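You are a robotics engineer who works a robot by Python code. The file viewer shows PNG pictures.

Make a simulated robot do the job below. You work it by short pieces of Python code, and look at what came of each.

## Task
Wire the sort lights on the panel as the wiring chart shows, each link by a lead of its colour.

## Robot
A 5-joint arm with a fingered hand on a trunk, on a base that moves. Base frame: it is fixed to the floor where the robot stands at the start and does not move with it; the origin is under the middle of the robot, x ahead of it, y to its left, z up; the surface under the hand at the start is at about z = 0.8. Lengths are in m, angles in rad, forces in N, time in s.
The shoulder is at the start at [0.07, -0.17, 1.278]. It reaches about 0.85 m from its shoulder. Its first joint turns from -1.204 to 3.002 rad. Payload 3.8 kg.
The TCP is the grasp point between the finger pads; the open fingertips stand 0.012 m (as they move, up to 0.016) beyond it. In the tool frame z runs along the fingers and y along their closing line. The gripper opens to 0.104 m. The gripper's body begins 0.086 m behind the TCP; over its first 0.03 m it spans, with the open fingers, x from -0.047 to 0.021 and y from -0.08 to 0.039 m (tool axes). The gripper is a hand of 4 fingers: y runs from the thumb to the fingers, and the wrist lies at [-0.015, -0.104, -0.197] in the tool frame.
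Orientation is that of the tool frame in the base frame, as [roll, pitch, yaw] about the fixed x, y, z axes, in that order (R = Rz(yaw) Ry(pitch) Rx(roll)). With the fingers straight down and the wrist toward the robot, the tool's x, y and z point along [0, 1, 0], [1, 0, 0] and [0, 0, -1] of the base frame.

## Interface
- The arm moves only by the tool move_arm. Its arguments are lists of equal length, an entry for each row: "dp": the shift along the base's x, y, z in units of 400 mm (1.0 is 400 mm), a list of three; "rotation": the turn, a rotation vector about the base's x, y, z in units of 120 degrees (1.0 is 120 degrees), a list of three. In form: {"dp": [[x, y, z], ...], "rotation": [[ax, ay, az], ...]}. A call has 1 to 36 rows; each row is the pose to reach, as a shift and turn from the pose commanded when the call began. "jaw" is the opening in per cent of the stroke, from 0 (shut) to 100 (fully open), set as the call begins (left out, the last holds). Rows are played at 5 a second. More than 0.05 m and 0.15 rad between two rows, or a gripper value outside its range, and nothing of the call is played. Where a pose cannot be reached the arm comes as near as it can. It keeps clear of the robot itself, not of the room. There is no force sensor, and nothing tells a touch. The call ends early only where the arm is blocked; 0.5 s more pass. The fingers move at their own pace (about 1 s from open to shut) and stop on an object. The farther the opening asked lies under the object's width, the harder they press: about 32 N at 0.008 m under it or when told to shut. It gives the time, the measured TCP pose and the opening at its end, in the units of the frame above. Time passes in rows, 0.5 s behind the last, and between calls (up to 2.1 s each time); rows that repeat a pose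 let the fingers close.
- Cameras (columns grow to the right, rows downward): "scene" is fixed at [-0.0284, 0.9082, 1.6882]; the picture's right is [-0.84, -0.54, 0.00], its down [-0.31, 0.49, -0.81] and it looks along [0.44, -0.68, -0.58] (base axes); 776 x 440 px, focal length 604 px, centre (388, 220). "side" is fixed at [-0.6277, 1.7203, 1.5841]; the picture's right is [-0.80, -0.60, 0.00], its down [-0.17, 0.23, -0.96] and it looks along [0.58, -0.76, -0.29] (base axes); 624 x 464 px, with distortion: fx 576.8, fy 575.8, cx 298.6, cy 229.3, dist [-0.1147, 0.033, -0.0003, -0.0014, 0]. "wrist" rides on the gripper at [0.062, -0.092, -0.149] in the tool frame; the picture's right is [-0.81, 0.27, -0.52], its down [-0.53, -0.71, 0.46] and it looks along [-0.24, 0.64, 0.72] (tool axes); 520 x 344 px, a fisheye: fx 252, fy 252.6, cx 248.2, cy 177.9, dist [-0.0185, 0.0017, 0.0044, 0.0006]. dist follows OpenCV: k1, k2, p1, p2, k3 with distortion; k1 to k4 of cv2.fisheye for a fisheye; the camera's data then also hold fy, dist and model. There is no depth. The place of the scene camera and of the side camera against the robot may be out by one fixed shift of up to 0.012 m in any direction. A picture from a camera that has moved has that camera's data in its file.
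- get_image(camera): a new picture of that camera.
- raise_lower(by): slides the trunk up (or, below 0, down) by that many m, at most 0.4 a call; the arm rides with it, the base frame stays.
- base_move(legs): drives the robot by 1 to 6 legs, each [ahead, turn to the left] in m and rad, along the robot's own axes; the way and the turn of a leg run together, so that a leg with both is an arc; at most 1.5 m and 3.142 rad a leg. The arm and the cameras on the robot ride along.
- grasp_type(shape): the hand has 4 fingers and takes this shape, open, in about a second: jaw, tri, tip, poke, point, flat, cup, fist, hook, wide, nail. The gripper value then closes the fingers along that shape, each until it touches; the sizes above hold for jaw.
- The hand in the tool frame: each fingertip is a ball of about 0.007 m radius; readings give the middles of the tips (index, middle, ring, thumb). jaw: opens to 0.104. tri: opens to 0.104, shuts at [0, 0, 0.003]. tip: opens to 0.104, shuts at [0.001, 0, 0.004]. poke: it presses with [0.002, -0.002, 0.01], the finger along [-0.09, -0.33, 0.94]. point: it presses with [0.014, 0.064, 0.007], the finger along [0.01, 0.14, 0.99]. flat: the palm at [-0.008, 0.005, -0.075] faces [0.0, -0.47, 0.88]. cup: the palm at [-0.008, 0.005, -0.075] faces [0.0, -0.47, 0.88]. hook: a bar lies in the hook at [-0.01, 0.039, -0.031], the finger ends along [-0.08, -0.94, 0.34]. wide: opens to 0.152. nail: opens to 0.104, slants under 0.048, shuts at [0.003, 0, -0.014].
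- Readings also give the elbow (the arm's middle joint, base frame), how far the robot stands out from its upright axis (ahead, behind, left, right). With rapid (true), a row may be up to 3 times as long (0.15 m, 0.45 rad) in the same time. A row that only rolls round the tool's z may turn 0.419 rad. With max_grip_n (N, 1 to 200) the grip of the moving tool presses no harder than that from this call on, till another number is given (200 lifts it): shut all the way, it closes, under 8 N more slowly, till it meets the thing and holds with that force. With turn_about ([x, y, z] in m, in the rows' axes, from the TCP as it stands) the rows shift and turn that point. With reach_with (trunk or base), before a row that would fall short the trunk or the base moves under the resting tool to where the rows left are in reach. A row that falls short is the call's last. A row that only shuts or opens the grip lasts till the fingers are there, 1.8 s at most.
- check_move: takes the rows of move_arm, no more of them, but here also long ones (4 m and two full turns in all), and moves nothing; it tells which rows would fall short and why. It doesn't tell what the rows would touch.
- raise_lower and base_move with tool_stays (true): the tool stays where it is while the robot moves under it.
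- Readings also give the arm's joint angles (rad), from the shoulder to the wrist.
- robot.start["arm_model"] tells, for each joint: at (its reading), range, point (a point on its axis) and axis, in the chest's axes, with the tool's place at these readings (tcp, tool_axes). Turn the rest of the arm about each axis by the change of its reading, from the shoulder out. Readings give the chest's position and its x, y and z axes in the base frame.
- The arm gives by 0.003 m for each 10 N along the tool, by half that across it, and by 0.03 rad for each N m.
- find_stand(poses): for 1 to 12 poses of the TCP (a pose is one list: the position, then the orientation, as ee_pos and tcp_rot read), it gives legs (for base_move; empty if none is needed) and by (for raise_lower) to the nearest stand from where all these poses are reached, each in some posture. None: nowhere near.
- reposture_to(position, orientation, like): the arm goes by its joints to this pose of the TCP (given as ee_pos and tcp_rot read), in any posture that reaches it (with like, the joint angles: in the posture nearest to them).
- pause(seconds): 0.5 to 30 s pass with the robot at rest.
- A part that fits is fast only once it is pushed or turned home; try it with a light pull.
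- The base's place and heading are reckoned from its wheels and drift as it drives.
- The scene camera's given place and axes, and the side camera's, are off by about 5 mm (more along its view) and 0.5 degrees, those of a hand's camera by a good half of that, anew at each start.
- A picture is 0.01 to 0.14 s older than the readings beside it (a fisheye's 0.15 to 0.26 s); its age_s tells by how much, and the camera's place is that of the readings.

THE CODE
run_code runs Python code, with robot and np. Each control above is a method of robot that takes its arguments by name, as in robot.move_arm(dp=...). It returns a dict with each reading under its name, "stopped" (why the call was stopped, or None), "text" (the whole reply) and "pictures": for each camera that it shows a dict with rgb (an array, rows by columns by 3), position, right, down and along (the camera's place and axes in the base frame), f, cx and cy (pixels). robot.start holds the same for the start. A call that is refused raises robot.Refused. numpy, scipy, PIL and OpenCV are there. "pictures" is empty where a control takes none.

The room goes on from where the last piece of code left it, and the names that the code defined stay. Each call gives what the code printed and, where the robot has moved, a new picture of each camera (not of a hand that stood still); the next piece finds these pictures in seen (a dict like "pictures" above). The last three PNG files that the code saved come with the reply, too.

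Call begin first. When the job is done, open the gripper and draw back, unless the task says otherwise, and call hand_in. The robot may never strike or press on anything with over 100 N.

Request:
begin()

```text
The code runs in /workdir/runs/start0.
time_s: 0.0
ee_pos: [0.4257, -0.1529, 0.9818]
tcp_rot: [-3.141, -0.007, 1.575]
grip_width: 0.1035
shape: jaw
fingertips: [[0.0061, 0.0582, 0.0041], [-0.0111, 0.0594, 0.004], [-0.0283, 0.0595, -0.0001], [0.0004, -0.0592, 0.0018]]
joint angles: [0.164, -0.01, 0.0, 2.454, 0.0, -1.972, -0.005]
elbow: [0.1549, -0.1639, 0.9473]
trunk travel left (down, up): [-0.73, 0.21]
robot x, y, heading: [0.0022, -0.0002, 0.004]
stands out: [0.502, 0.272, 0.309, 0.309]
chest position: [-0.0014, -0.0, 1.2783]
chest axes: [[1.0, 0.0, 0.0], [0.0, 1.0, 0.0001], [0.0, -0.0001, 1.0]]
at 0 s; pictures: scene, wrist, side
```

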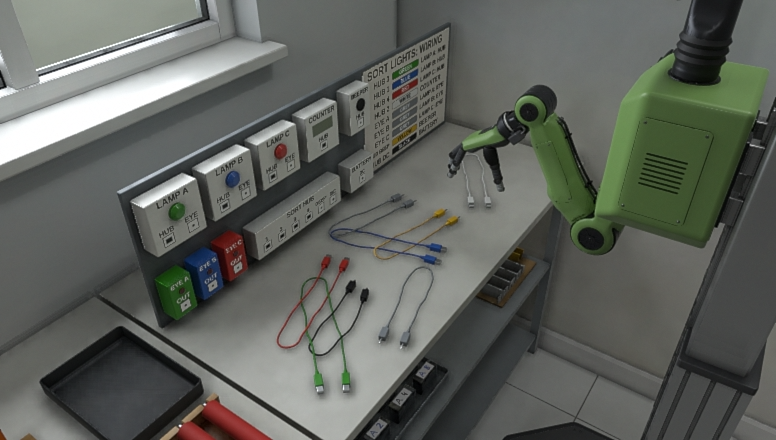

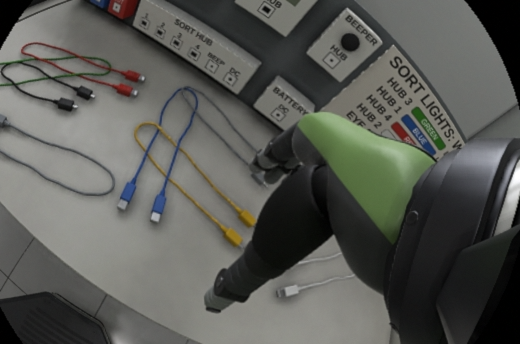

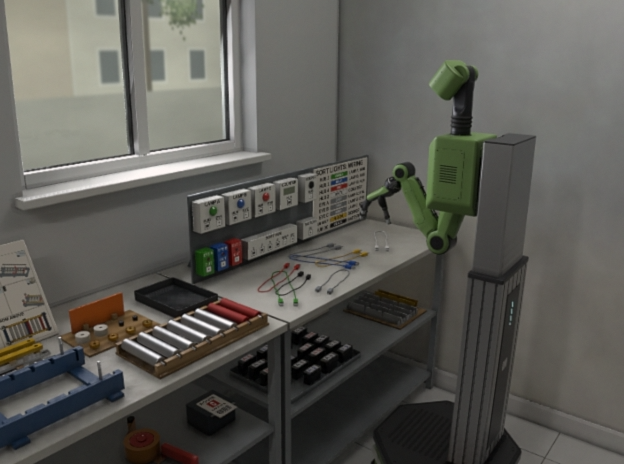

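```python
import cv2, os, json
from PIL import Image
print(os.getcwd(), os.listdir('.'))
s=robot.start
print({k:v for k,v in s.items() if k not in ('pictures','text')})
for c,p in s['pictures'].items():
    print(c,{k:v for k,v in p.items() if k!='rgb'}, p['rgb'].shape)
def crop(img,box,sc,name):
    x0,y0,x1,y1=box
    im=Image.fromarray(img).crop(box).resize((int((x1-x0)*sc),int((y1-y0)*sc)),Image.LANCZOS)
    im.save(name)
sc=s['pictures']['scene']['rgb']
crop(sc,(350,10,470,190),6,'a.png')
crop(sc,(110,70,390,340),4,'b.png')
crop(sc,(260,140,520,410),4,'c.png')
```

```text
/workdir/runs/start0 ['now.json', '.link', '.new', '.mark', '.shown', 'printed.txt', 'pics']
{'stopped': None, 'time_s': 0.0, 'ee_pos': [0.4257, -0.1529, 0.9818], 'tcp_rot': [-3.141, -0.007, 1.575], 'grip_width': 0.1035, 'shape': 'jaw', 'fingertips': [[0.0061, 0.0582, 0.0041], [-0.0111, 0.0594, 0.004], [-0.0283, 0.0595, -0.0001], [0.0004, -0.0592, 0.0018]], 'joint angles': [0.164, -0.01, 0.0, 2.454, 0.0, -1.972, -0.005], 'elbow': [0.1549, -0.1639, 0.9473], 'trunk travel left (down, up)': [-0.73, 0.21], 'robot x, y, heading': [0.0022, -0.0002, 0.004], 'stands out': [0.502, 0.272, 0.309, 0.309], 'chest position': [-0.0014, -0.0, 1.2783], 'chest axes': [[1.0, 0.0, 0.0], [0.0, 1.0, 0.0001], [0.0, -0.0001, 1.0]], 'arm_model': {'at': [0.16354, -0.0103, 0.0, 2.45446, 0.0, -1.97205, -0.00436], 'range': [[-1.15192, 2.96706], [-0.40143, 2.56563], [0.0, 0.0], [0.03491, 2.51327], [0.0, 0.0], [-2.00713, 2.00713], [-3.00197, 3.00197]], 'point': [[0.07, -0.1003, 0.0001], [0.07, -0.1694, 0.0001], [0.0865, -0.1684, -0.1004], [0.1545, -0.166, -0.3301], [0.2255, -0.1665, -0.2663], [0.3219, -0.168, -0.0994], [0.355, -0.1675, -0.1433]], 'axis': [[0.0, -1.0, 0.0001], [-0.9867, 0.0, -0.1628], [0.0, 0.0, 0.0], [0.0017, -0.9999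, -0.01], [0.0, 0.0, 0.0], [0.0017, -0.9999, -0.01], [0.6019, 0.009, -0.7985]], 'slides': [False, False, False, False, False, False, False], 'tcp': [0.4263, -0.151, -0.2965], 'tool_axes': [[-0.0052, 1.0, 0.0074], [1.0, 0.0052, 0.0001], [0.0001, 0.0074, -1.0]]}}
scene {'position': array([-0.0284,  0.9082,  1.6882]), 'right': array([-0.8431, -0.5377,  0.    ]), 'down': array([-0.3137,  0.4918, -0.8122]), 'along': array([ 0.4367, -0.6848, -0.5833]), 'f': 604.4, 'cx': 388.0, 'cy': 220.0, 'age_s': 0.098} (440, 776, 3)
wrist {'position': array([ 0.3314, -0.0907,  1.1295]), 'right': array([ 0.2783, -0.8131,  0.5112]), 'down': array([-0.7109, -0.5323, -0.4596]), 'along': array([ 0.6458, -0.2355, -0.7263]), 'f': 252.0, 'cx': 248.2, 'cy': 177.9, 'fy': 252.6, 'dist': array([-0.0185,  0.0017,  0.0044,  0.0006]), 'model': 'fisheye', 'age_s': 0.157} (344, 520, 3)
side {'position': array([-0.6277,  1.7203,  1.5841]), 'right': array([-0.7974, -0.6034,  0.    ]), 'down': array([-0.1745,  0.2307, -0.9573]), 'along': array([ 0.5776, -0.7633, -0.2892]), 'f': 576.8, 'cx': 298.6, 'cy': 229.3, 'fy': 575.8, 'dist': array([-0.1147,  0.033 , -0.0003, -0.0014,  0.    ]), 'model': 'radial', 'age_s': 0.069} (464, 624, 3)
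at 0 s; pictures: a.png, b.png, c.png
```

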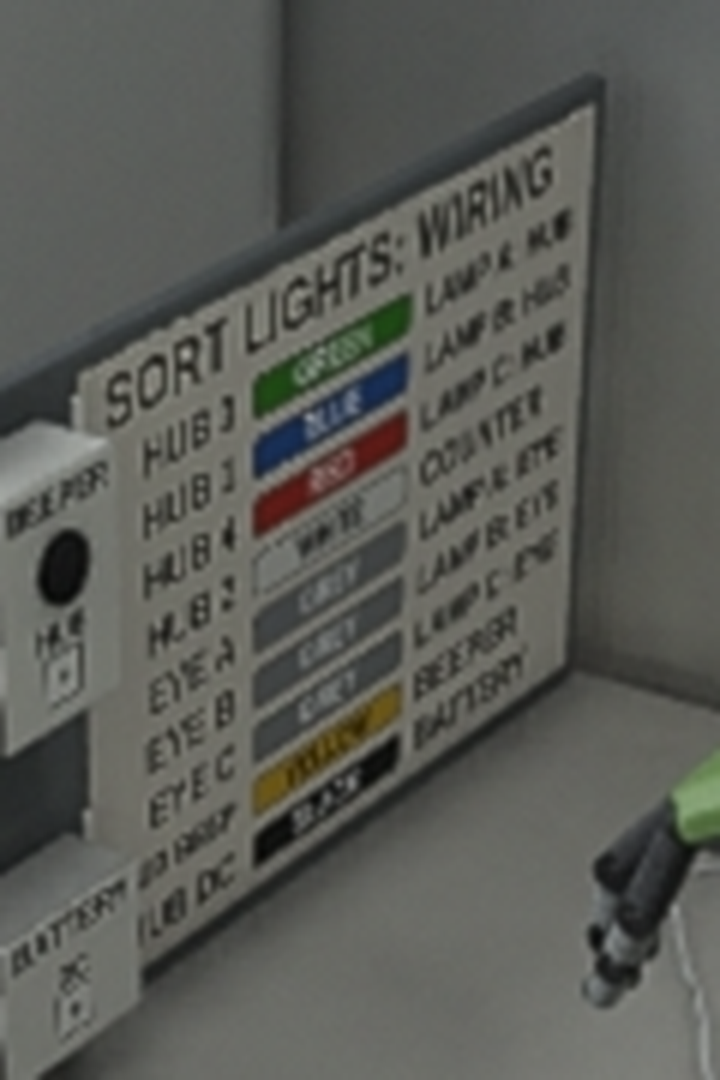

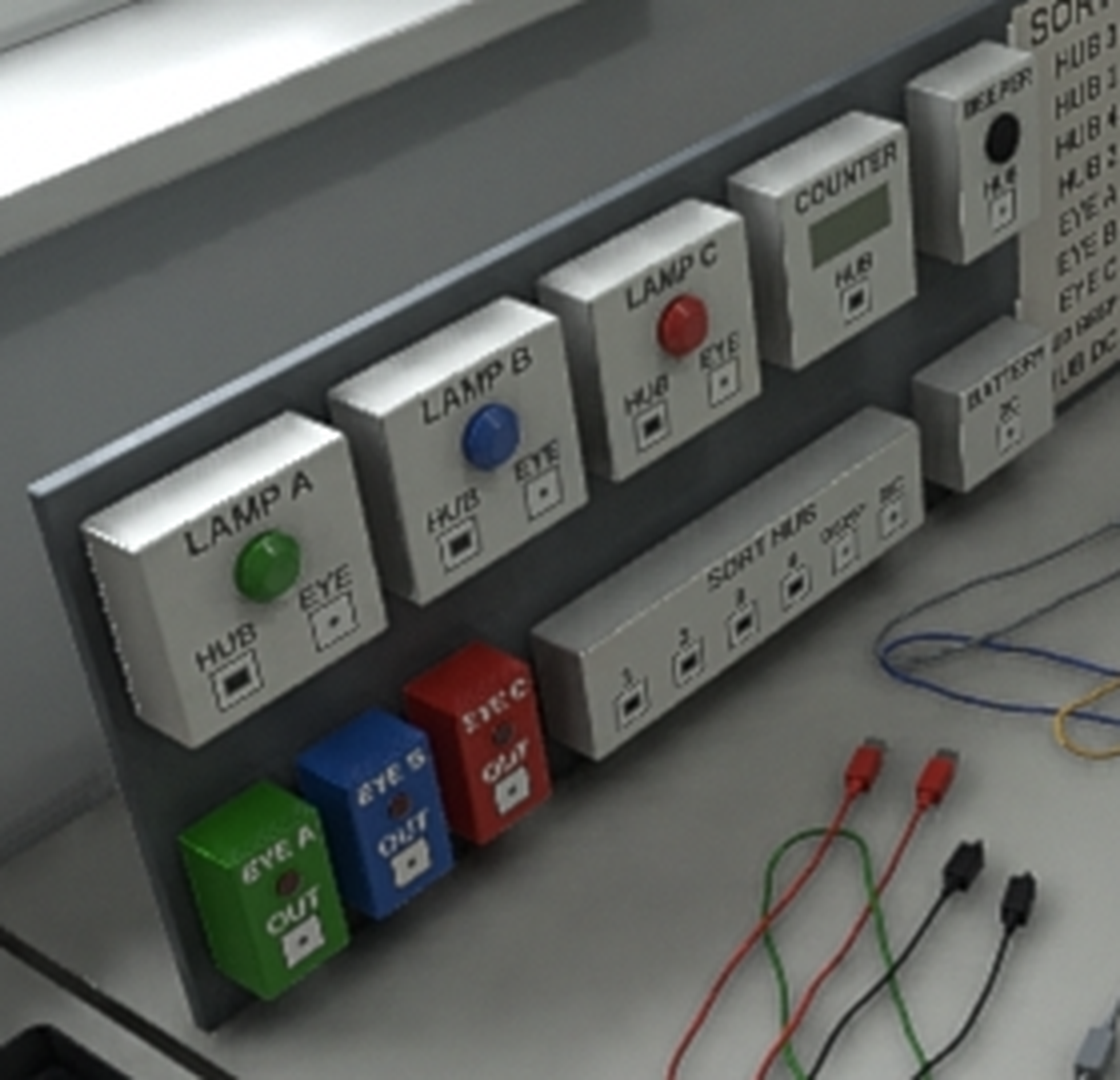

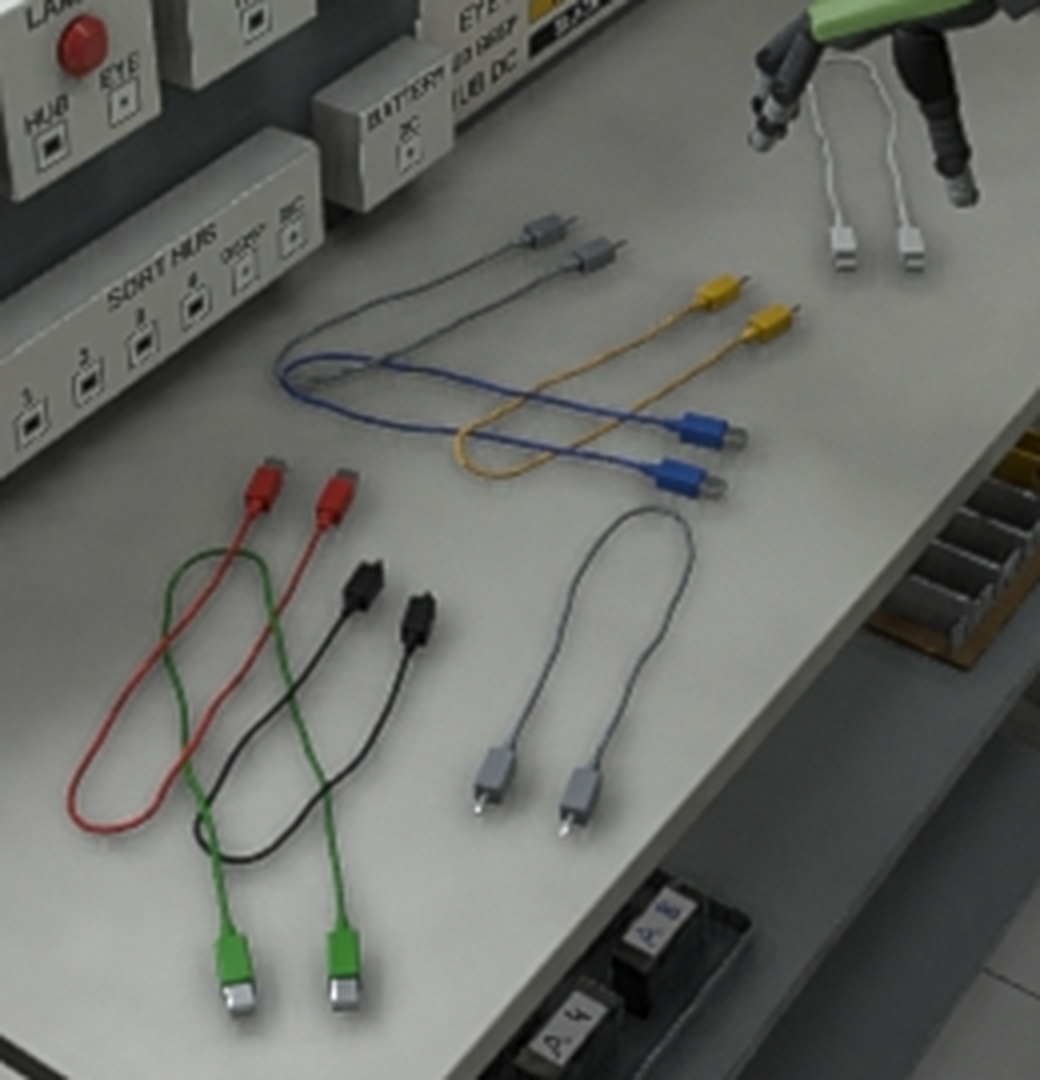

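```python
import time
print(os.listdir('pics'))
from scipy.spatial.transform import Rotation as Rot
def ray(p,uv):
    u,v=uv
    fx=p['f'];fy=p.get('fy',fx)
    K=np.array([[fx,0,p['cx']],[0,fy,p['cy']],[0,0,1.]])
    pt=np.array([[[u,v]]],float)
    if p.get('model')=='fisheye':
        xd=(u-p['cx'])/fx; yd=(v-p['cy'])/fy; td=np.hypot(xd,yd); k=p['dist']; t=td
        for _ in range(20):
            t=td/(1+k[0]*t**2+k[1]*t**4+k[2]*t**6+k[3]*t**8)
        s_=np.sin(t)/max(td,1e-9); c=np.array([xd*s_,yd*s_,np.cos(t)])
    elif p.get('model')=='radial':
        x,y=cv2.undistortPoints(pt,K,np.array(p['dist']))[0,0]; c=np.array([x,y,1])
    else:
        c=np.array([(u-p['cx'])/fx,(v-p['cy'])/fy,1])
    d=c[0]*np.array(p['right'])+c[1]*np.array(p['down'])+c[2]*np.array(p['along'])
    return np.array(p['position']),d/np.linalg.norm(d)
def proj(p,X):
    X=np.atleast_2d(X)-np.array(p['position'])
    c=np.stack([X@p['right'],X@p['down'],X@p['along']],1)
    fx=p['f'];fy=p.get('fy',fx)
    if p.get('model')=='fisheye':
        r=np.hypot(c[:,0],c[:,1]); t=np.arctan2(r,c[:,2]); k=p['dist']
        td=t*(1+k[0]*t**2+k[1]*t**4+k[2]*t**6+k[3]*t**8)
        x=c[:,0]/np.maximum(r,1e-12)*td; y=c[:,1]/np.maximum(r,1e-12)*td
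    else:
        x=c[:,0]/c[:,2]; y=c[:,1]/c[:,2]
        if p.get('model')=='radial':
            k=p['dist']; r2=x*x+y*y; f=1+k[0]*r2+k[1]*r2*r2+k[4]*r2**3
            x,y=x*f+2*k[2]*x*y+k[3]*(r2+2*x*x), y*f+k[2]*(r2+2*y*y)+2*k[3]*x*y
    return np.stack([fx*x+p['cx'],fy*y+p['cy']],1)
def onz(p,uv,z=0.8):
    o,d=ray(p,uv); return o+d*(z-o[2])/d[2]
def onx(p,uv,x):
    o,d=ray(p,uv); return o+d*(x-o[0])/d[0]
def tri(obs):
    A=np.zeros((3,3));b=np.zeros(3)
    for p,uv in obs:
        o,d=ray(p,uv);M=np.eye(3)-np.outer(d,d);A+=M;b+=M@o
    X=np.linalg.solve(A,b)
    return X,[np.round(proj(p,X)[0]-uv,1) for p,uv in obs]
np.set_printoptions(precision=4,suppress=True,linewidth=160)
S0=s['pictures']['scene'];W0=s['pictures']['wrist'];D0=s['pictures']['side']
for n,uv in dict(panelBL=(162,327),panelBR=(445,121),edge1=(376,410),edge2=(520,238),g1=(318,381),g2=(346,378),r1=(326,262),r2=(344,264),k1=(351,287),k2=(365,294),gr1=(384,333),gr2=(405,338),b1=(436,248),b2=(430,260),y1=(440,213),y2=(452,221),gr3=(396,198),gr4=(409,204),w1=(471,201),w2=(488,200)).items():
    print(n,onz(S0,uv,0.8 if len(n)>3 else 0.805))
print('hub1',tri([(S0,(268,246)),(W0,(145,24))]))
print('hubDC',tri([(S0,(333,199)),(W0,(230,79))]))
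print('batt',tri([(S0,(362,178)),(W0,(279,114))]))
print('beep',tri([(S0,(360,123)),(W0,(332,60))]))
print('counter',tri([(S0,(324,145)),(W0,(269,10))]))
print('blue',tri([(S0,(436,248)),(W0,(159,205))]))
crop(D0['rgb'],(180,140,460,330),4,'a.png')
crop(W0['rgb'],(0,0,520,344),2.5,'b.png')
```

```text
['001_scene.png', '000_scene.png', '000_wrist.json', '000_scene.json', '001_wrist.json', '001_side.png', '001_side.json', '001_wrist.png', '000_wrist.png', '000_side.json', '001_scene.json', '000_side.png']
panelBL [0.8223 0.4236 0.8   ]
panelBR [ 0.7776 -0.7016  0.8   ]
edge1 [0.3474 0.358  0.8   ]
edge2 [ 0.3272 -0.2433  0.8   ]
g1 [0.4695 0.3653 0.805 ]
g2 [0.4304 0.3322 0.805 ]
r1 [0.6638 0.0861 0.805 ]
r2 [0.625  0.0698 0.805 ]
k1 [0.5665 0.1246 0.805 ]
k2 [0.5283 0.1267 0.805 ]
gr1 [0.4325 0.2002 0.805 ]
gr2 [0.3903 0.1892 0.805 ]
b1 [ 0.4768 -0.0942  0.805 ]
b2 [ 0.467  -0.0479  0.805 ]
y1 [ 0.5376 -0.2256  0.805 ]
y2 [ 0.4957 -0.2111  0.805 ]
gr3 [ 0.6685 -0.2239  0.805 ]
gr4 [ 0.6251 -0.2182  0.805 ]
w1 [ 0.4954 -0.3176  0.805 ]
w2 [ 0.4598 -0.3458  0.805 ]
hub1 (array([0.7701, 0.1564, 0.8572]), [array([-0.6, -1.4]), array([-1.2,  1.2])])
hubDC (array([ 0.7562, -0.0679,  0.8611]), [array([-0.3, -1. ]), array([-1. ,  0.8])])
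batt (array([ 0.7507, -0.1865,  0.863 ]), [array([-0.3, -1.3]), array([-1.4,  1. ])])
beep (array([ 0.7508, -0.1866,  1.0195]), [array([ 0.1, -0.9]), array([-1.2,  0.4])])
counter (array([ 0.759 , -0.0523,  1.0191]), [array([ 0. , -1.4]), array([-1.7,  0.9])])
blue (array([ 0.4783, -0.0887,  0.8114]), [array([-1.5, -1.1]), array([-1.4,  2.9])])
at 0 s; pictures: a.png, b.png
```

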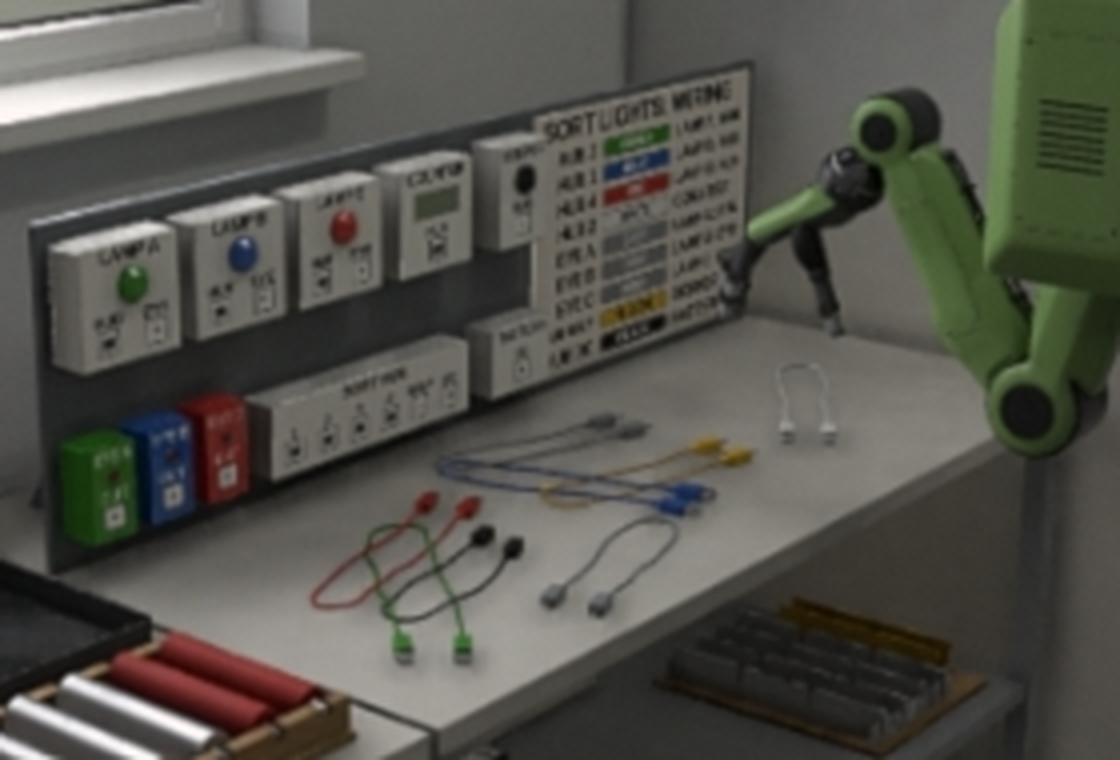

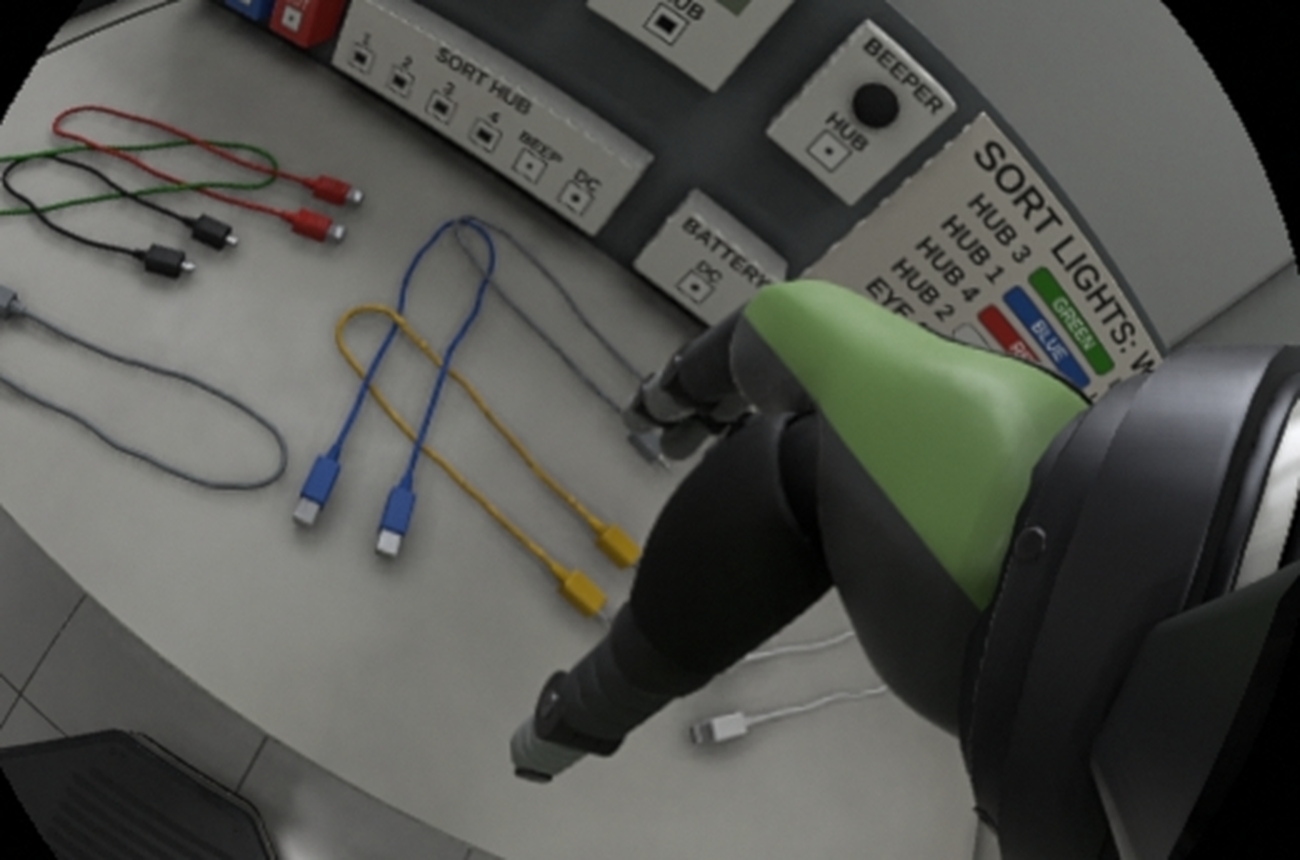

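```python
am=s['arm_model']
JI=[0,1,3,5,6]
Q0=np.array(am['at'])[JI]; QR=np.array(am['range'])[JI]
JP=np.array(am['point'])[JI]; JA=np.array(am['axis'])[JI]; JA/=np.linalg.norm(JA,axis=1)[:,None]
T0p=np.array(am['tcp']); T0R=np.array(am['tool_axes']).T
u_,_,v_=np.linalg.svd(T0R); T0R=u_@v_
def rotv(v): return Rot.from_rotvec(v).as_matrix()
def rpy(r): return Rot.from_euler('xyz',r).as_matrix()
def torpy(R): return Rot.from_matrix(R).as_euler('xyz')
def logR(R): return Rot.from_matrix(R).as_rotvec()
def Rz(a): return rotv([0,0,a])
def rod(a,t):
    K=np.array([[0,-a[2],a[1]],[a[2],0,-a[0]],[-a[1],a[0],0]])
    return np.eye(3)+np.sin(t)*K+(1-np.cos(t))*K@K
def fkc(q,full=False):
    R=np.eye(3);t=np.zeros(3);pts=[];axs=[]
    for i in range(5):
        pts.append(R@JP[i]+t);axs.append(R@JA[i])
        Ri=rod(JA[i],q[i]-Q0[i]); ti=JP[i]-Ri@JP[i]
        t=R@ti+t;R=R@Ri
    if full: return R@T0p+t,R@T0R,np.array(pts),np.array(axs)
    return R@T0p+t,R@T0R
print(T0R, rpy(s['tcp_rot']))
p_,R_,pts,axs=fkc(np.zeros(5),True); print(p_,R_,pts,axs,sep='\n')
print('roll axis in tool',T0R.T@JA[4],'wrist in tool',T0R.T@(JP[3]-T0p),T0R.T@(JP[4]-T0p))
for sh in ['tip','nail','tri']:
    r=robot.grasp_type(shape=sh); print(sh,r['grip_width'],r['fingertips'])
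    for j in [30,15,0]:
        r=robot.move_arm(dp=[[0,0,0]],rotation=[[0,0,0]],jaw=j); print('  ',j,r['grip_width'],r['fingertips'],r['time_s'])
    if sh!='tri':
        im=r['pictures']; print(im.keys())
        w=robot.get_image(camera='wrist')['pictures']['wrist']['rgb']; c=robot.get_image(camera='scene')['pictures']['scene']['rgb']
        A=np.hstack([cv2.resize(w,None,fx=2,fy=2,interpolation=cv2.INTER_CUBIC),cv2.resize(c[70:242,420:560],None,fx=4,fy=4,interpolation=cv2.INTER_CUBIC)])
        Image.fromarray(A).save(sh+'.png')
print(r['text'])
```

```text
[[-0.0052  1.      0.0001]
 [ 1.      0.0052  0.0074]
 [ 0.0074  0.0001 -1.    ]] [[-0.0042  1.     -0.0006]
 [ 1.      0.0042  0.007 ]
 [ 0.007  -0.0006 -1.    ]]
[ 0.0347 -0.1546 -0.8433]
[[-0.      0.7986 -0.6019]
 [ 1.     -0.     -0.0001]
 [-0.0001 -0.6019 -0.7986]]
[[ 0.07   -0.1003  0.0001]
 [ 0.07   -0.1694  0.0001]
 [ 0.0996 -0.1695 -0.3395]
 [ 0.07   -0.1695 -0.623 ]
 [ 0.07   -0.1695 -0.678 ]]
[[ 0.     -1.      0.0001]
 [-1.      0.      0.    ]
 [ 0.     -1.      0.0002]
 [ 0.     -1.      0.0002]
 [-0.     -0.0002 -1.    ]]
roll axis in tool [-0.      0.6019  0.7986] wrist in tool [-0.015  -0.1045 -0.1972] [-0.015  -0.0714 -0.1533]
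tip 0.1031 [[0.0003, 0.0583, 0.0034], [-0.0086, -0.0042, -0.0424], [-0.0248, -0.0066, -0.0498], [0.0004, -0.0592, 0.0018]]
   30 0.0285 [[0.0012, 0.0188, 0.004], [-0.0089, -0.0032, -0.0482], [-0.0249, -0.0071, -0.0541], [-0.0003, -0.0214, 0.0032]] 2.6
   15 0.0153 [[0.0011, 0.0136, 0.0044], [-0.0087, -0.0038, -0.0473], [-0.0249, -0.0071, -0.0541], [0.0006, -0.0154, 0.0029]] 3.8
   0 0.0001 [[0.0017, 0.0004, 0.0033], [-0.0096, -0.0035, -0.0485], [-0.0247, -0.0065, -0.0562], [-0.0007, -0.0071, 0.0024]] 4.9
dict_keys([])
nail 0.0954 [[0.0001, 0.0556, 0.004], [-0.0096, -0.0035, -0.0485], [-0.0247, -0.0065, -0.0562], [0.0001, -0.0576, 0.0021]]
   30 0.0316 [[0.002, 0.0227, -0.0143], [-0.0096, -0.0035, -0.0485], [-0.0247, -0.0065, -0.0562], [0.0018, -0.0246, -0.0147]] 8.9
   15 0.0149 [[0.0036, 0.013, -0.0141], [-0.0088, -0.0043, -0.0477], [-0.0245, -0.0066, -0.0551], [0.0028, -0.0147, -0.0153]] 10.1
   0 0.0 [[0.0036, 0.0039, -0.0125], [-0.0087, -0.0035, -0.0484], [-0.0252, -0.0065, -0.0558], [0.0013, -0.0062, -0.0147]] 11.4
dict_keys([])
tri 0.0971 [[0.0074, 0.0538, 0.003], [-0.009, 0.0548, 0.0052], [-0.0251, -0.0069, -0.055], [-0.0002, -0.0557, 0.0026]]
   30 0.0309 [[0.0086, 0.0222, 0.003], [-0.0084, 0.0231, 0.0038], [-0.0246, -0.0068, -0.0562], [-0.0001, -0.0239, 0.0029]] 14.1
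   15 0.0124 [[0.0078, 0.0131, 0.0038], [-0.0095, 0.0124, 0.0026], [-0.0246, -0.0068, -0.0562], [0.0, -0.0117, 0.0033]] 15.4
   0 0.0001 [[0.0063, 0.0055, 0.004], [-0.0086, 0.004, 0.0029], [-0.0252, -0.0086, -0.0564], [-0.0001, -0.0025, 0.0013]] 16.5
time_s: 16.5
ee_pos: [0.4257, -0.1529, 0.9818]
tcp_rot: [-3.141, -0.007, 1.575]
grip_width: 0.0001
shape: tri
fingertips: [[0.0063, 0.0055, 0.004], [-0.0086, 0.004, 0.0029], [-0.0252, -0.0086, -0.0564], [-0.0001, -0.0025, 0.0013]]
joint angles: [0.164, -0.01, 0.0, 2.454, 0.0, -1.972, -0.005]
elbow: [0.1572, -0.1658, 0.948]
joints allow a turn about the tool's z of: [0.0, 0.0]
trunk travel left (down, up): [-0.73, 0.21]
robot x, y, heading: [0.0022, -0.0002, 0.004]
stands out: [0.474, 0.272, 0.309, 0.309]
chest position: [-0.0014, -0.0, 1.2783]
chest axes: [[1.0, 0.0, 0.0], [0.0, 1.0, 0.0001], [0.0, -0.0001, 1.0]]
at 17 s; pictures: scene, wrist, side, tip.png, nail.png
```

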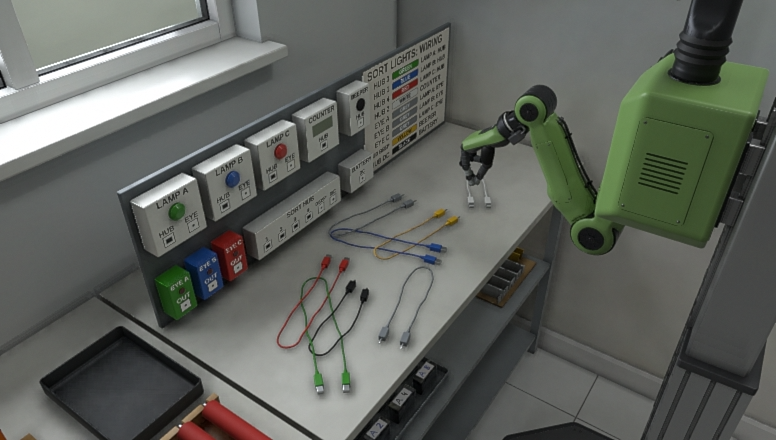

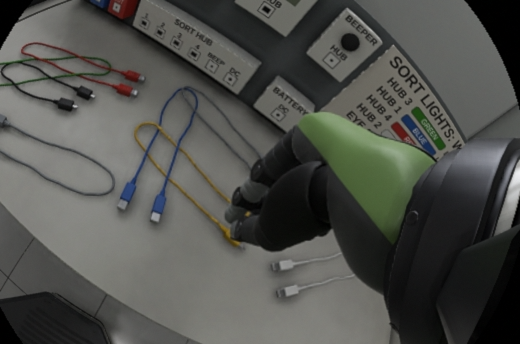

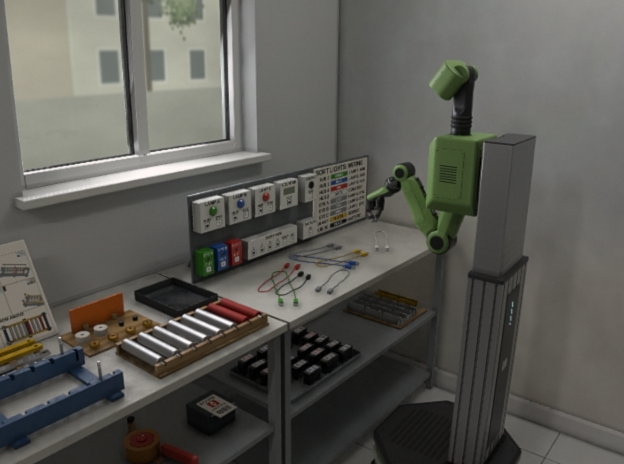

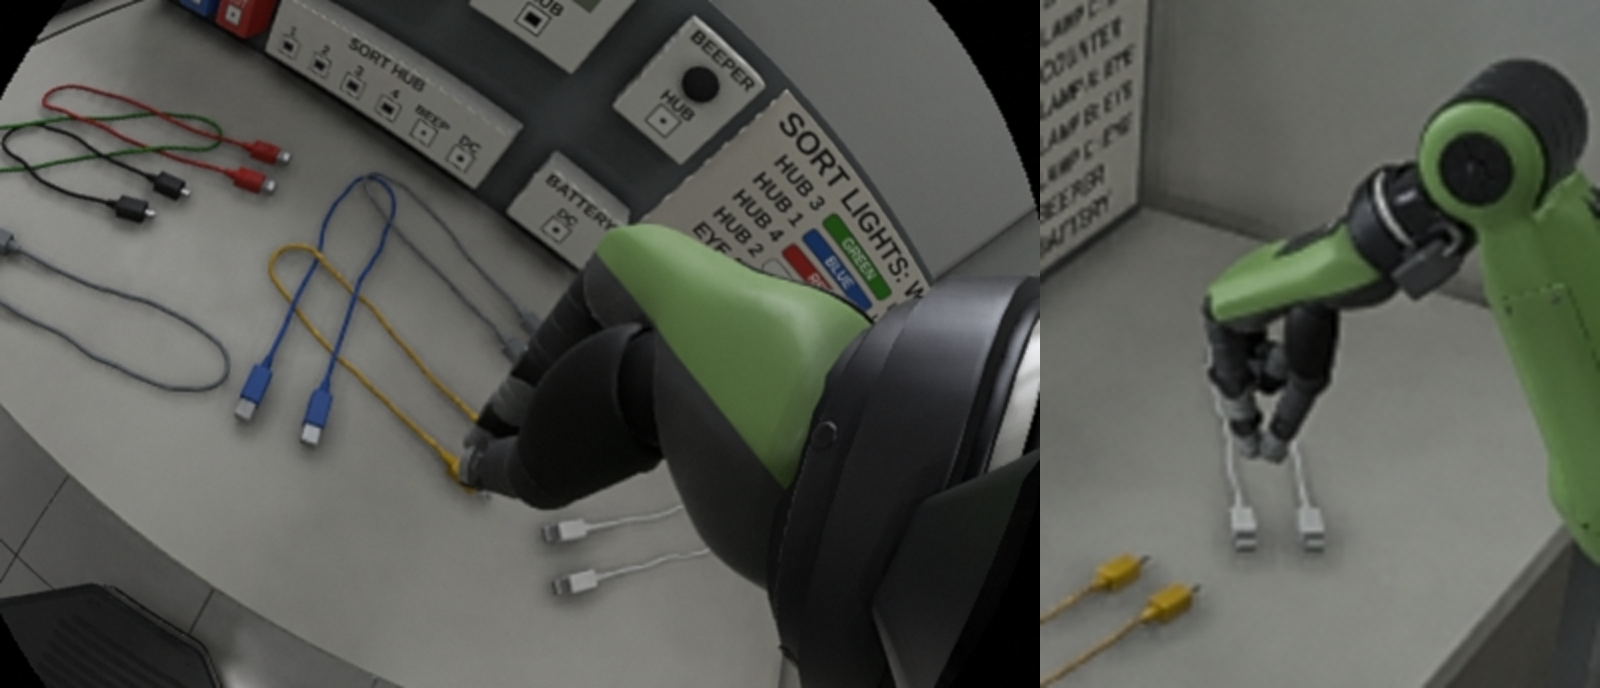

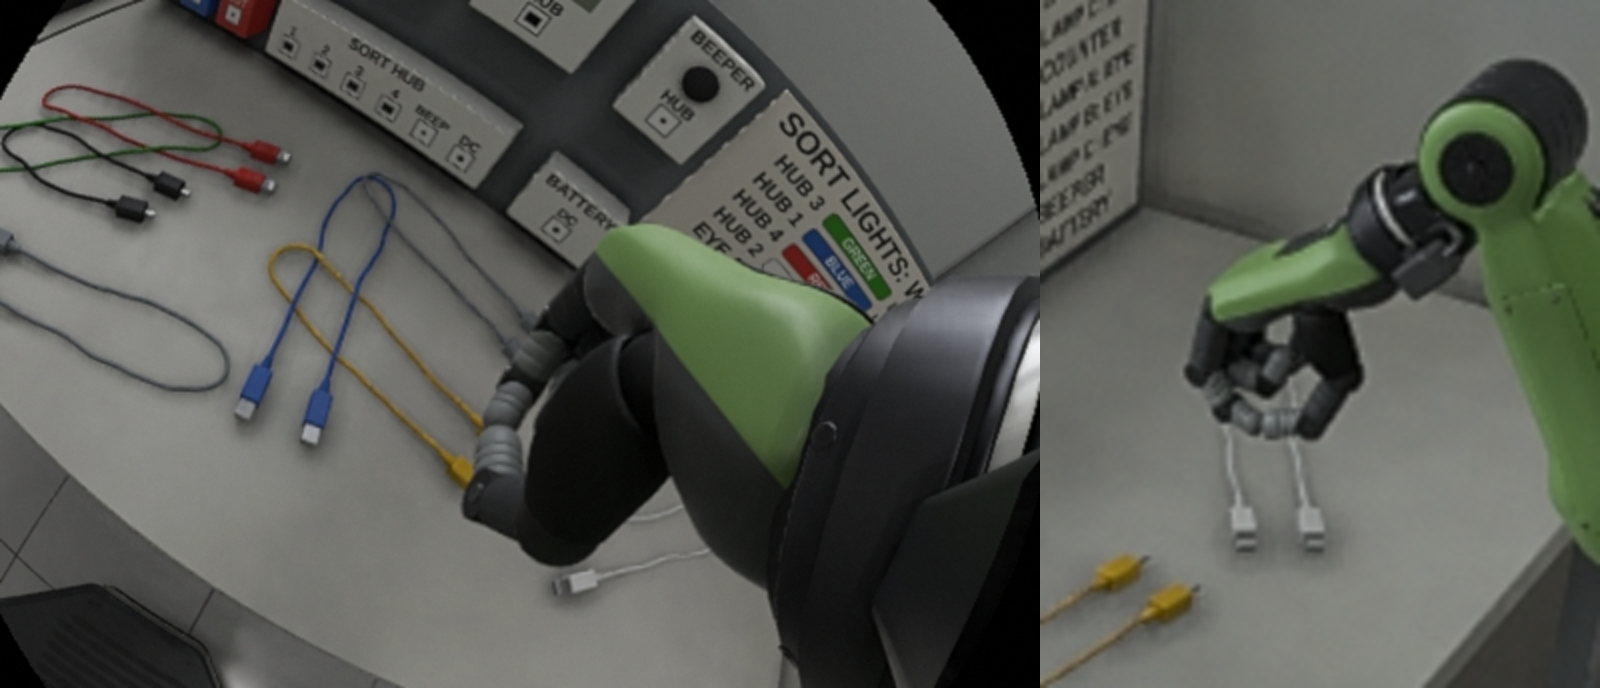

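```python
import pickle
from scipy.optimize import least_squares
LOG=[]; ST={}
def upd(r,tag=''):
    if 'joint angles' in r:
        ST['r']={k:v for k,v in r.items() if k not in('pictures',)}
        ST['q']=np.array(r['joint angles'])[JI]
        ST['p']=np.array(r['ee_pos']); ST['R']=rpy(r['tcp_rot'])
        ST['cp']=np.array(r['chest position']); ST['cR']=np.array(r['chest axes']).T
        LOG.append((tag,ST['r']))
    return r
upd(r)
def fkb(q,dz=0.):
    p,R=fkc(q); return ST['cp']+ST['cR']@p+[0,0,dz],ST['cR']@R
def rows_of(poses,p0,R0):
    return [list((p-p0)/0.4) for p,R in poses],[list(logR(R@R0.T)/np.radians(120)) for p,R in poses]
def brief(r):
    print('t',r['time_s'],'stop',r['stopped'],'p',r['ee_pos'],'rot',r['tcp_rot'],'q',np.array(r['joint angles'])[JI],'chest',r['chest position'],'w',r['grip_width'])
def jpath(q0,q1,dl=0.03,da=0.1):
    ps=[fkb(q0+(q1-q0)*t) for t in np.linspace(0,1,21)]
    L=max(np.linalg.norm(ps[i+1][0]-ps[i][0]) for i in range(20))*20
    A=max(np.linalg.norm(logR(ps[i+1][1]@ps[i][1].T)) for i in range(20))*20
    n=max(1,int(np.ceil(max(L/dl,A/da))))
    return [q0+(q1-q0)*t for t in np.linspace(0,1,n+1)[1:]]
def goq(q1,dl=0.03,da=0.1,**kw):
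    qs=jpath(ST['q'],np.array(q1,float),dl,da)
    while qs:
        p0,R0=fkb(ST['q'])
        ch=qs[:18];qs=qs[18:]
        dp,ro=rows_of([fkb(q) for q in ch],p0,R0)
        r=upd(robot.move_arm(dp=dp,rotation=ro,**kw),'goq'); brief(r)
        if r['stopped']: print(r['text']); break
    return r
PICS=[]
def snap(cam='wrist',tag=''):
    r=robot.get_image(camera=cam); p=dict(r['pictures'][cam]); p['tag']=tag;p['cam']=cam;p['st']=ST['r'];p['keys']=list(r.keys()); PICS.append(p); return p
def save(p,name,sc=2.5,box=None):
    img=p['rgb'] if isinstance(p,dict) else p
    crop(img,box or (0,0,img.shape[1],img.shape[0]),sc,name)
CAMp=ST['R'].T@(W0['position']-ST['p']); CAMR=ST['R'].T@np.array([W0['right'],W0['down'],W0['along']]).T
print(CAMp,CAMR)
r=upd(robot.grasp_type(shape='tip'))
r=upd(robot.raise_lower(by=0.12)); brief(r)
for q in [[0.2,0.45,2.1,-1.9,0.6],[0.2,0.45,2.1,-1.9,1.0],[0.3,0.4,1.9,-1.9,-0.6]]:
    p,R=fkb(np.array(q)); print(p,R@CAMR[:,2],p+R@CAMp)
```

```text
[ 0.0636 -0.0941 -0.1472] [[-0.8107 -0.5325 -0.2433]
 [ 0.2746 -0.7129  0.6452]
 [-0.5171  0.4563  0.7242]]
t 19.6 stop None p [0.426, -0.1513, 1.0992] rot [-3.141, -0.007, 1.575] q [ 0.166 -0.01   2.456 -1.976 -0.003] chest [0.0005, 0.0006, 1.3968] w 0.0965
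[ 0.4589 -0.332   1.055 ] [ 0.2699 -0.6394 -0.7199] [ 0.4418 -0.2132  1.197 ]
[ 0.4725 -0.3258  1.0579] [ 0.1907 -0.6046 -0.7734] [ 0.4663 -0.2255  1.2144]
[ 0.4625 -0.369   1.0426] [ 0.4388 -0.5201 -0.7328] [ 0.3983 -0.2458  1.1662]
at 20 s; pictures: scene, wrist, side
```

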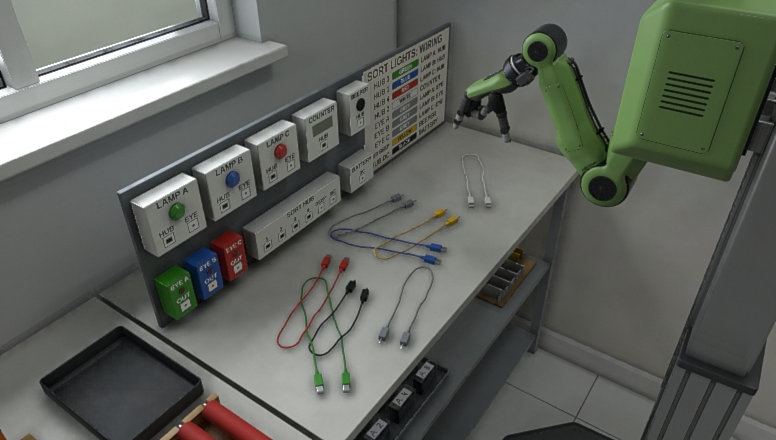

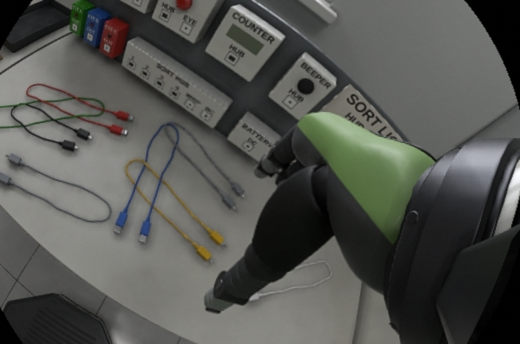

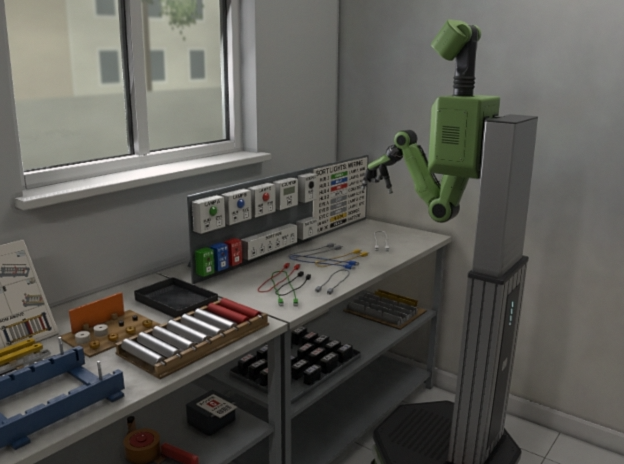

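```python
def camof(p,R):
    Rc=R@CAMR
    return dict(W0,position=p+R@CAMp,right=Rc[:,0],down=Rc[:,1],along=Rc[:,2])
def pixdir(uv):
    o,d=ray(dict(W0,position=np.zeros(3),right=np.eye(3)[0],down=np.eye(3)[1],along=np.eye(3)[2]),uv); return d
LO=QR[:,0]+0.05;HI=QR[:,1]-0.05; LO[1]=-0.2
def viewq(cpos,tgt,uv=(150,140),qi=None,dz=0,wq=0.003):
    d=CAMR@pixdir(uv); qi=ST['q'] if qi is None else np.array(qi)
    def f(q):
        p,R=fkb(q,dz); c=p+R@CAMp; v=np.array(tgt)-c; v/=np.linalg.norm(v)
        return np.r_[c-cpos,0.3*(R@d-v),wq*(q-qi)]
    o=least_squares(f,np.clip(qi,LO+1e-3,HI-1e-3),bounds=(LO,HI)); p,R=fkb(o.x,dz)
    print('q',o.x,'tcp',p,'cam',p+R@CAMp,'pix',proj(camof(p,R),tgt)[0])
    return o.x
q=viewq([0.47,-0.36,1.12],[0.8,-0.48,0.97],uv=(200,90))
q=viewq([0.47,-0.40,1.12],[0.8,-0.48,0.97],uv=(150,140))
```

```text
q [ 0.2522  0.6672  1.6234 -1.0433 -0.0529] tcp [ 0.574  -0.504   1.0652] cam [ 0.47   -0.3599  1.12  ] pix [199.9978  90.0015]
q [ 0.1749  0.7608  1.5842 -0.6094  0.0481] tcp [ 0.6069 -0.5136  1.0991] cam [ 0.4675 -0.3913  1.1124] pix [143.1901 136.2373]
at 20 s; pictures: none, as the robot has not moved
```

```python
r=goq([0.17,0.76,1.58,-0.61,0.05]); print(r['text'])
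print(fkb(ST['q'])[0])
p=snap(tag='chart'); print(p['keys']); save(p,'a.png',3,(0,0,400,344))
```

```text
t 25.3 stop None p [0.6051, -0.5158, 1.0963] rot [2.57, 0.702, 1.389] q [ 0.171  0.759  1.583 -0.613  0.049] chest [0.0003, 0.0009, 1.3968] w 0.0965
time_s: 25.3
ee_pos: [0.6051, -0.5158, 1.0963]
tcp_rot: [2.57, 0.702, 1.389]
grip_width: 0.0965
shape: tip
fingertips: [[-0.0001, 0.0574, 0.003], [-0.0089, -0.004, -0.0472], [-0.0252, -0.0072, -0.0563], [-0.0004, -0.0601, 0.0015]]
joint angles: [0.171, 0.759, 0.0, 1.583, 0.0, -0.613, 0.049]
elbow: [0.1401, -0.4038, 1.1603]
joints allow a turn about the tool's z of: [0.0, 0.0]
trunk travel left (down, up): [-0.85, 0.09]
robot x, y, heading: [0.0022, -0.0002, 0.004]
stands out: [0.668, 0.272, 0.309, 0.54]
chest position: [0.0003, 0.0009, 1.3968]
chest axes: [[1.0, 0.0, -0.0001], [0.0, 1.0, 0.0], [0.0001, 0.0, 1.0]]
[ 0.6051 -0.5134  1.0956]
['stopped', 'text', 'taken', 'pictures']
at 26 s; pictures: scene, wrist, side, a.png
```

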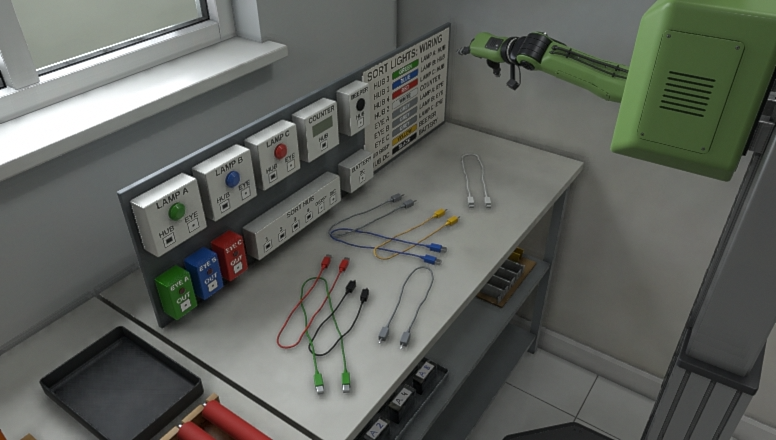

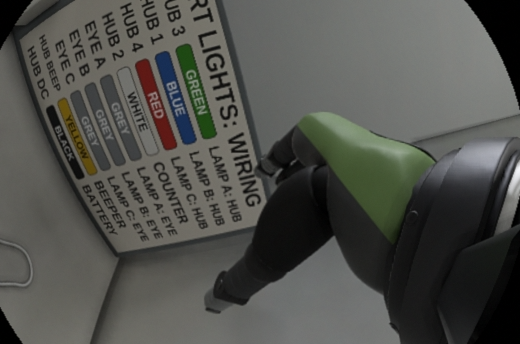

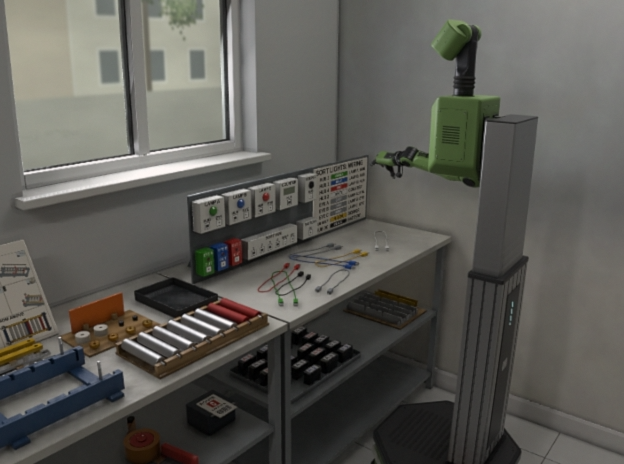

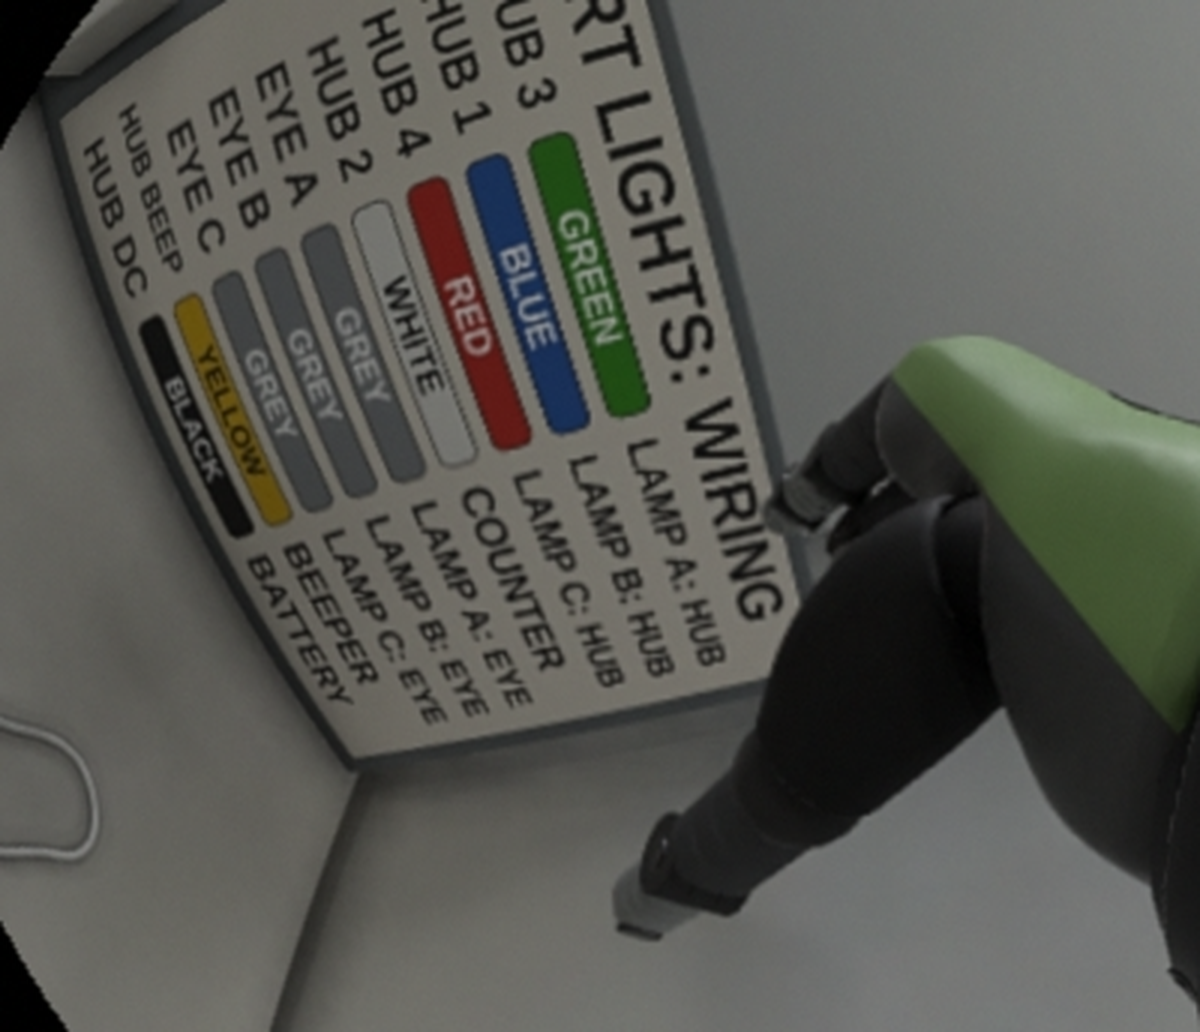

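```python
SH=np.array([0.07,-0.1694,0.0]); WT=T0R.T@(JP[3]-T0p); AT=T0R.T@JA[4]
L1=np.hypot(0.0296,0.3396); L2=np.hypot(0.0296,0.2835); e1=np.arctan2(0.0296,0.3396); e2=np.arctan2(0.0296,0.2835)
def Rgrip(yaw,th,roll=0.):
    # plug axis horizontal at heading yaw, index side toward plug tip, tool tilted th
    x=np.array([np.cos(th),0,np.sin(th)]);y=np.array([0,-1.,0]);z=np.cross(x,y)
    return Rz(yaw)@rod(np.array([1.,0,0]),roll)@np.array([x,y,z]).T
def ik5(pc,Rc):
    # chest frame. returns q, out-of-plane angle
    w=pc+Rc@WT-SH; d=np.linalg.norm(w)
    c=(d*d-L1*L1-L2*L2)/(2*L1*L2)
    if abs(c)>=1: return None,9
    q4=np.arccos(c)+e1+e2
    fx=0.0296+(-0.0296*np.cos(q4)+0.2835*np.sin(q4)); fz=-0.3396+(-0.0296*np.sin(q4)-0.2835*np.cos(q4))
    if fz>=0 or abs(w[1])>abs(fz): return None,9
    q2=np.arcsin(w[1]/fz)
    zz=fz*np.cos(q2)
    q1=np.arctan2(w[2],w[0])-np.arctan2(zz,fx)
    q1=(q1+np.pi)%(2*np.pi)-np.pi
    Rm=rod(np.array([0,-1.,0]),q1)@rod(np.array([-1.,0,0]),q2)@rod(np.array([0,-1.,0]),q4)
    a=Rm.T@Rc@AT
    q6=np.arctan2(a[0],-a[2]); off=np.arcsin(a[1])
    Rm=Rm@rod(np.array([0,-1.,0]),q6)
    x=Rm.T@Rc[:,0]
    q7=np.arctan2(x[0],x[1])
    return np.array([q1,q2,q4,q6,q7]),off
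qq=np.array([0.3,0.5,1.4,-0.8,1.2]); print(ik5(*fkc(qq)))
def solve_z(p,R,bx,by,bh,zs=np.arange(1.0,1.487,0.005)):
    out=[];prev=None
    Rb=Rz(bh)
    for z in zs:
        q,off=ik5(Rb.T@(p-[bx,by,z]),Rb.T@R)
        if q is None: prev=None; continue
        if prev is not None and prev[1]*off<=0:
            zz=prev[0]+(z-prev[0])*prev[1]/(prev[1]-off)
            q,off2=ik5(Rb.T@(p-[bx,by,zz]),Rb.T@R)
            if q is not None and np.all(q>LO) and np.all(q<HI): out.append((zz,q))
        prev=(z,off)
    return out
for th in [20,30,40]:
  for bh in [-0.4,-0.2,0,0.2,0.4,0.6]:
    ok=[]
    for dy in np.arange(-0.1,0.8,0.04):
        o=solve_z(np.array([0.74,0,0.86]),Rgrip(-0.045,np.radians(th)),0.03,dy,bh)
        if o: ok.append((dy,)+o[0])
    if ok:
        print(th,bh,'dy %.2f..%.2f'%(ok[0][0],ok[-1][0]),'z %.2f..%.2f'%(ok[0][1],ok[-1][1]),ok[0][2].round(2),ok[-1][2].round(2))
```

```text
(array([ 0.3   ,  0.5002,  1.4003, -0.8004,  1.2   ]), np.float64(0.00010479543501887296))
20 0.4 dy 0.38..0.58 z 1.05..1.02 [ 0.72  0.87  1.36 -1.89  1.6 ] [ 1.06  1.07  0.66 -1.38  1.26]
20 0.6 dy 0.22..0.42 z 1.19..1.38 [ 0.37  0.78  1.47 -1.88  2.02] [ 0.44  0.81  0.37 -0.84  1.96]
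30 0.4 dy 0.34..0.54 z 1.04..1.30 [ 0.61  0.85  1.57 -1.89  1.79] [ 0.61  0.85  0.38 -0.69  1.79]
30 0.6 dy 0.22..0.42 z 1.17..1.38 [ 0.26  0.83  1.62 -1.84  2.18] [ 0.2   0.82  0.65 -0.83  2.23]
40 0.2 dy 0.50..0.66 z 1.12..1.09 [ 0.57  0.79  1.23 -1.27  1.8 ] [ 1.15  0.89  0.27 -0.69  1.36]
40 0.4 dy 0.34..0.54 z 1.11..1.29 [ 0.34  0.87  1.64 -1.66  2.09] [ 0.37  0.87  0.61 -0.64  2.07]
40 0.6 dy 0.22..0.50 z 1.13..1.35 [ 0.19  0.91  1.77 -1.84  2.33] [ 0.14  0.91  0.48 -0.52  2.37]
at 26 s; pictures: none, as the robot has not moved
```

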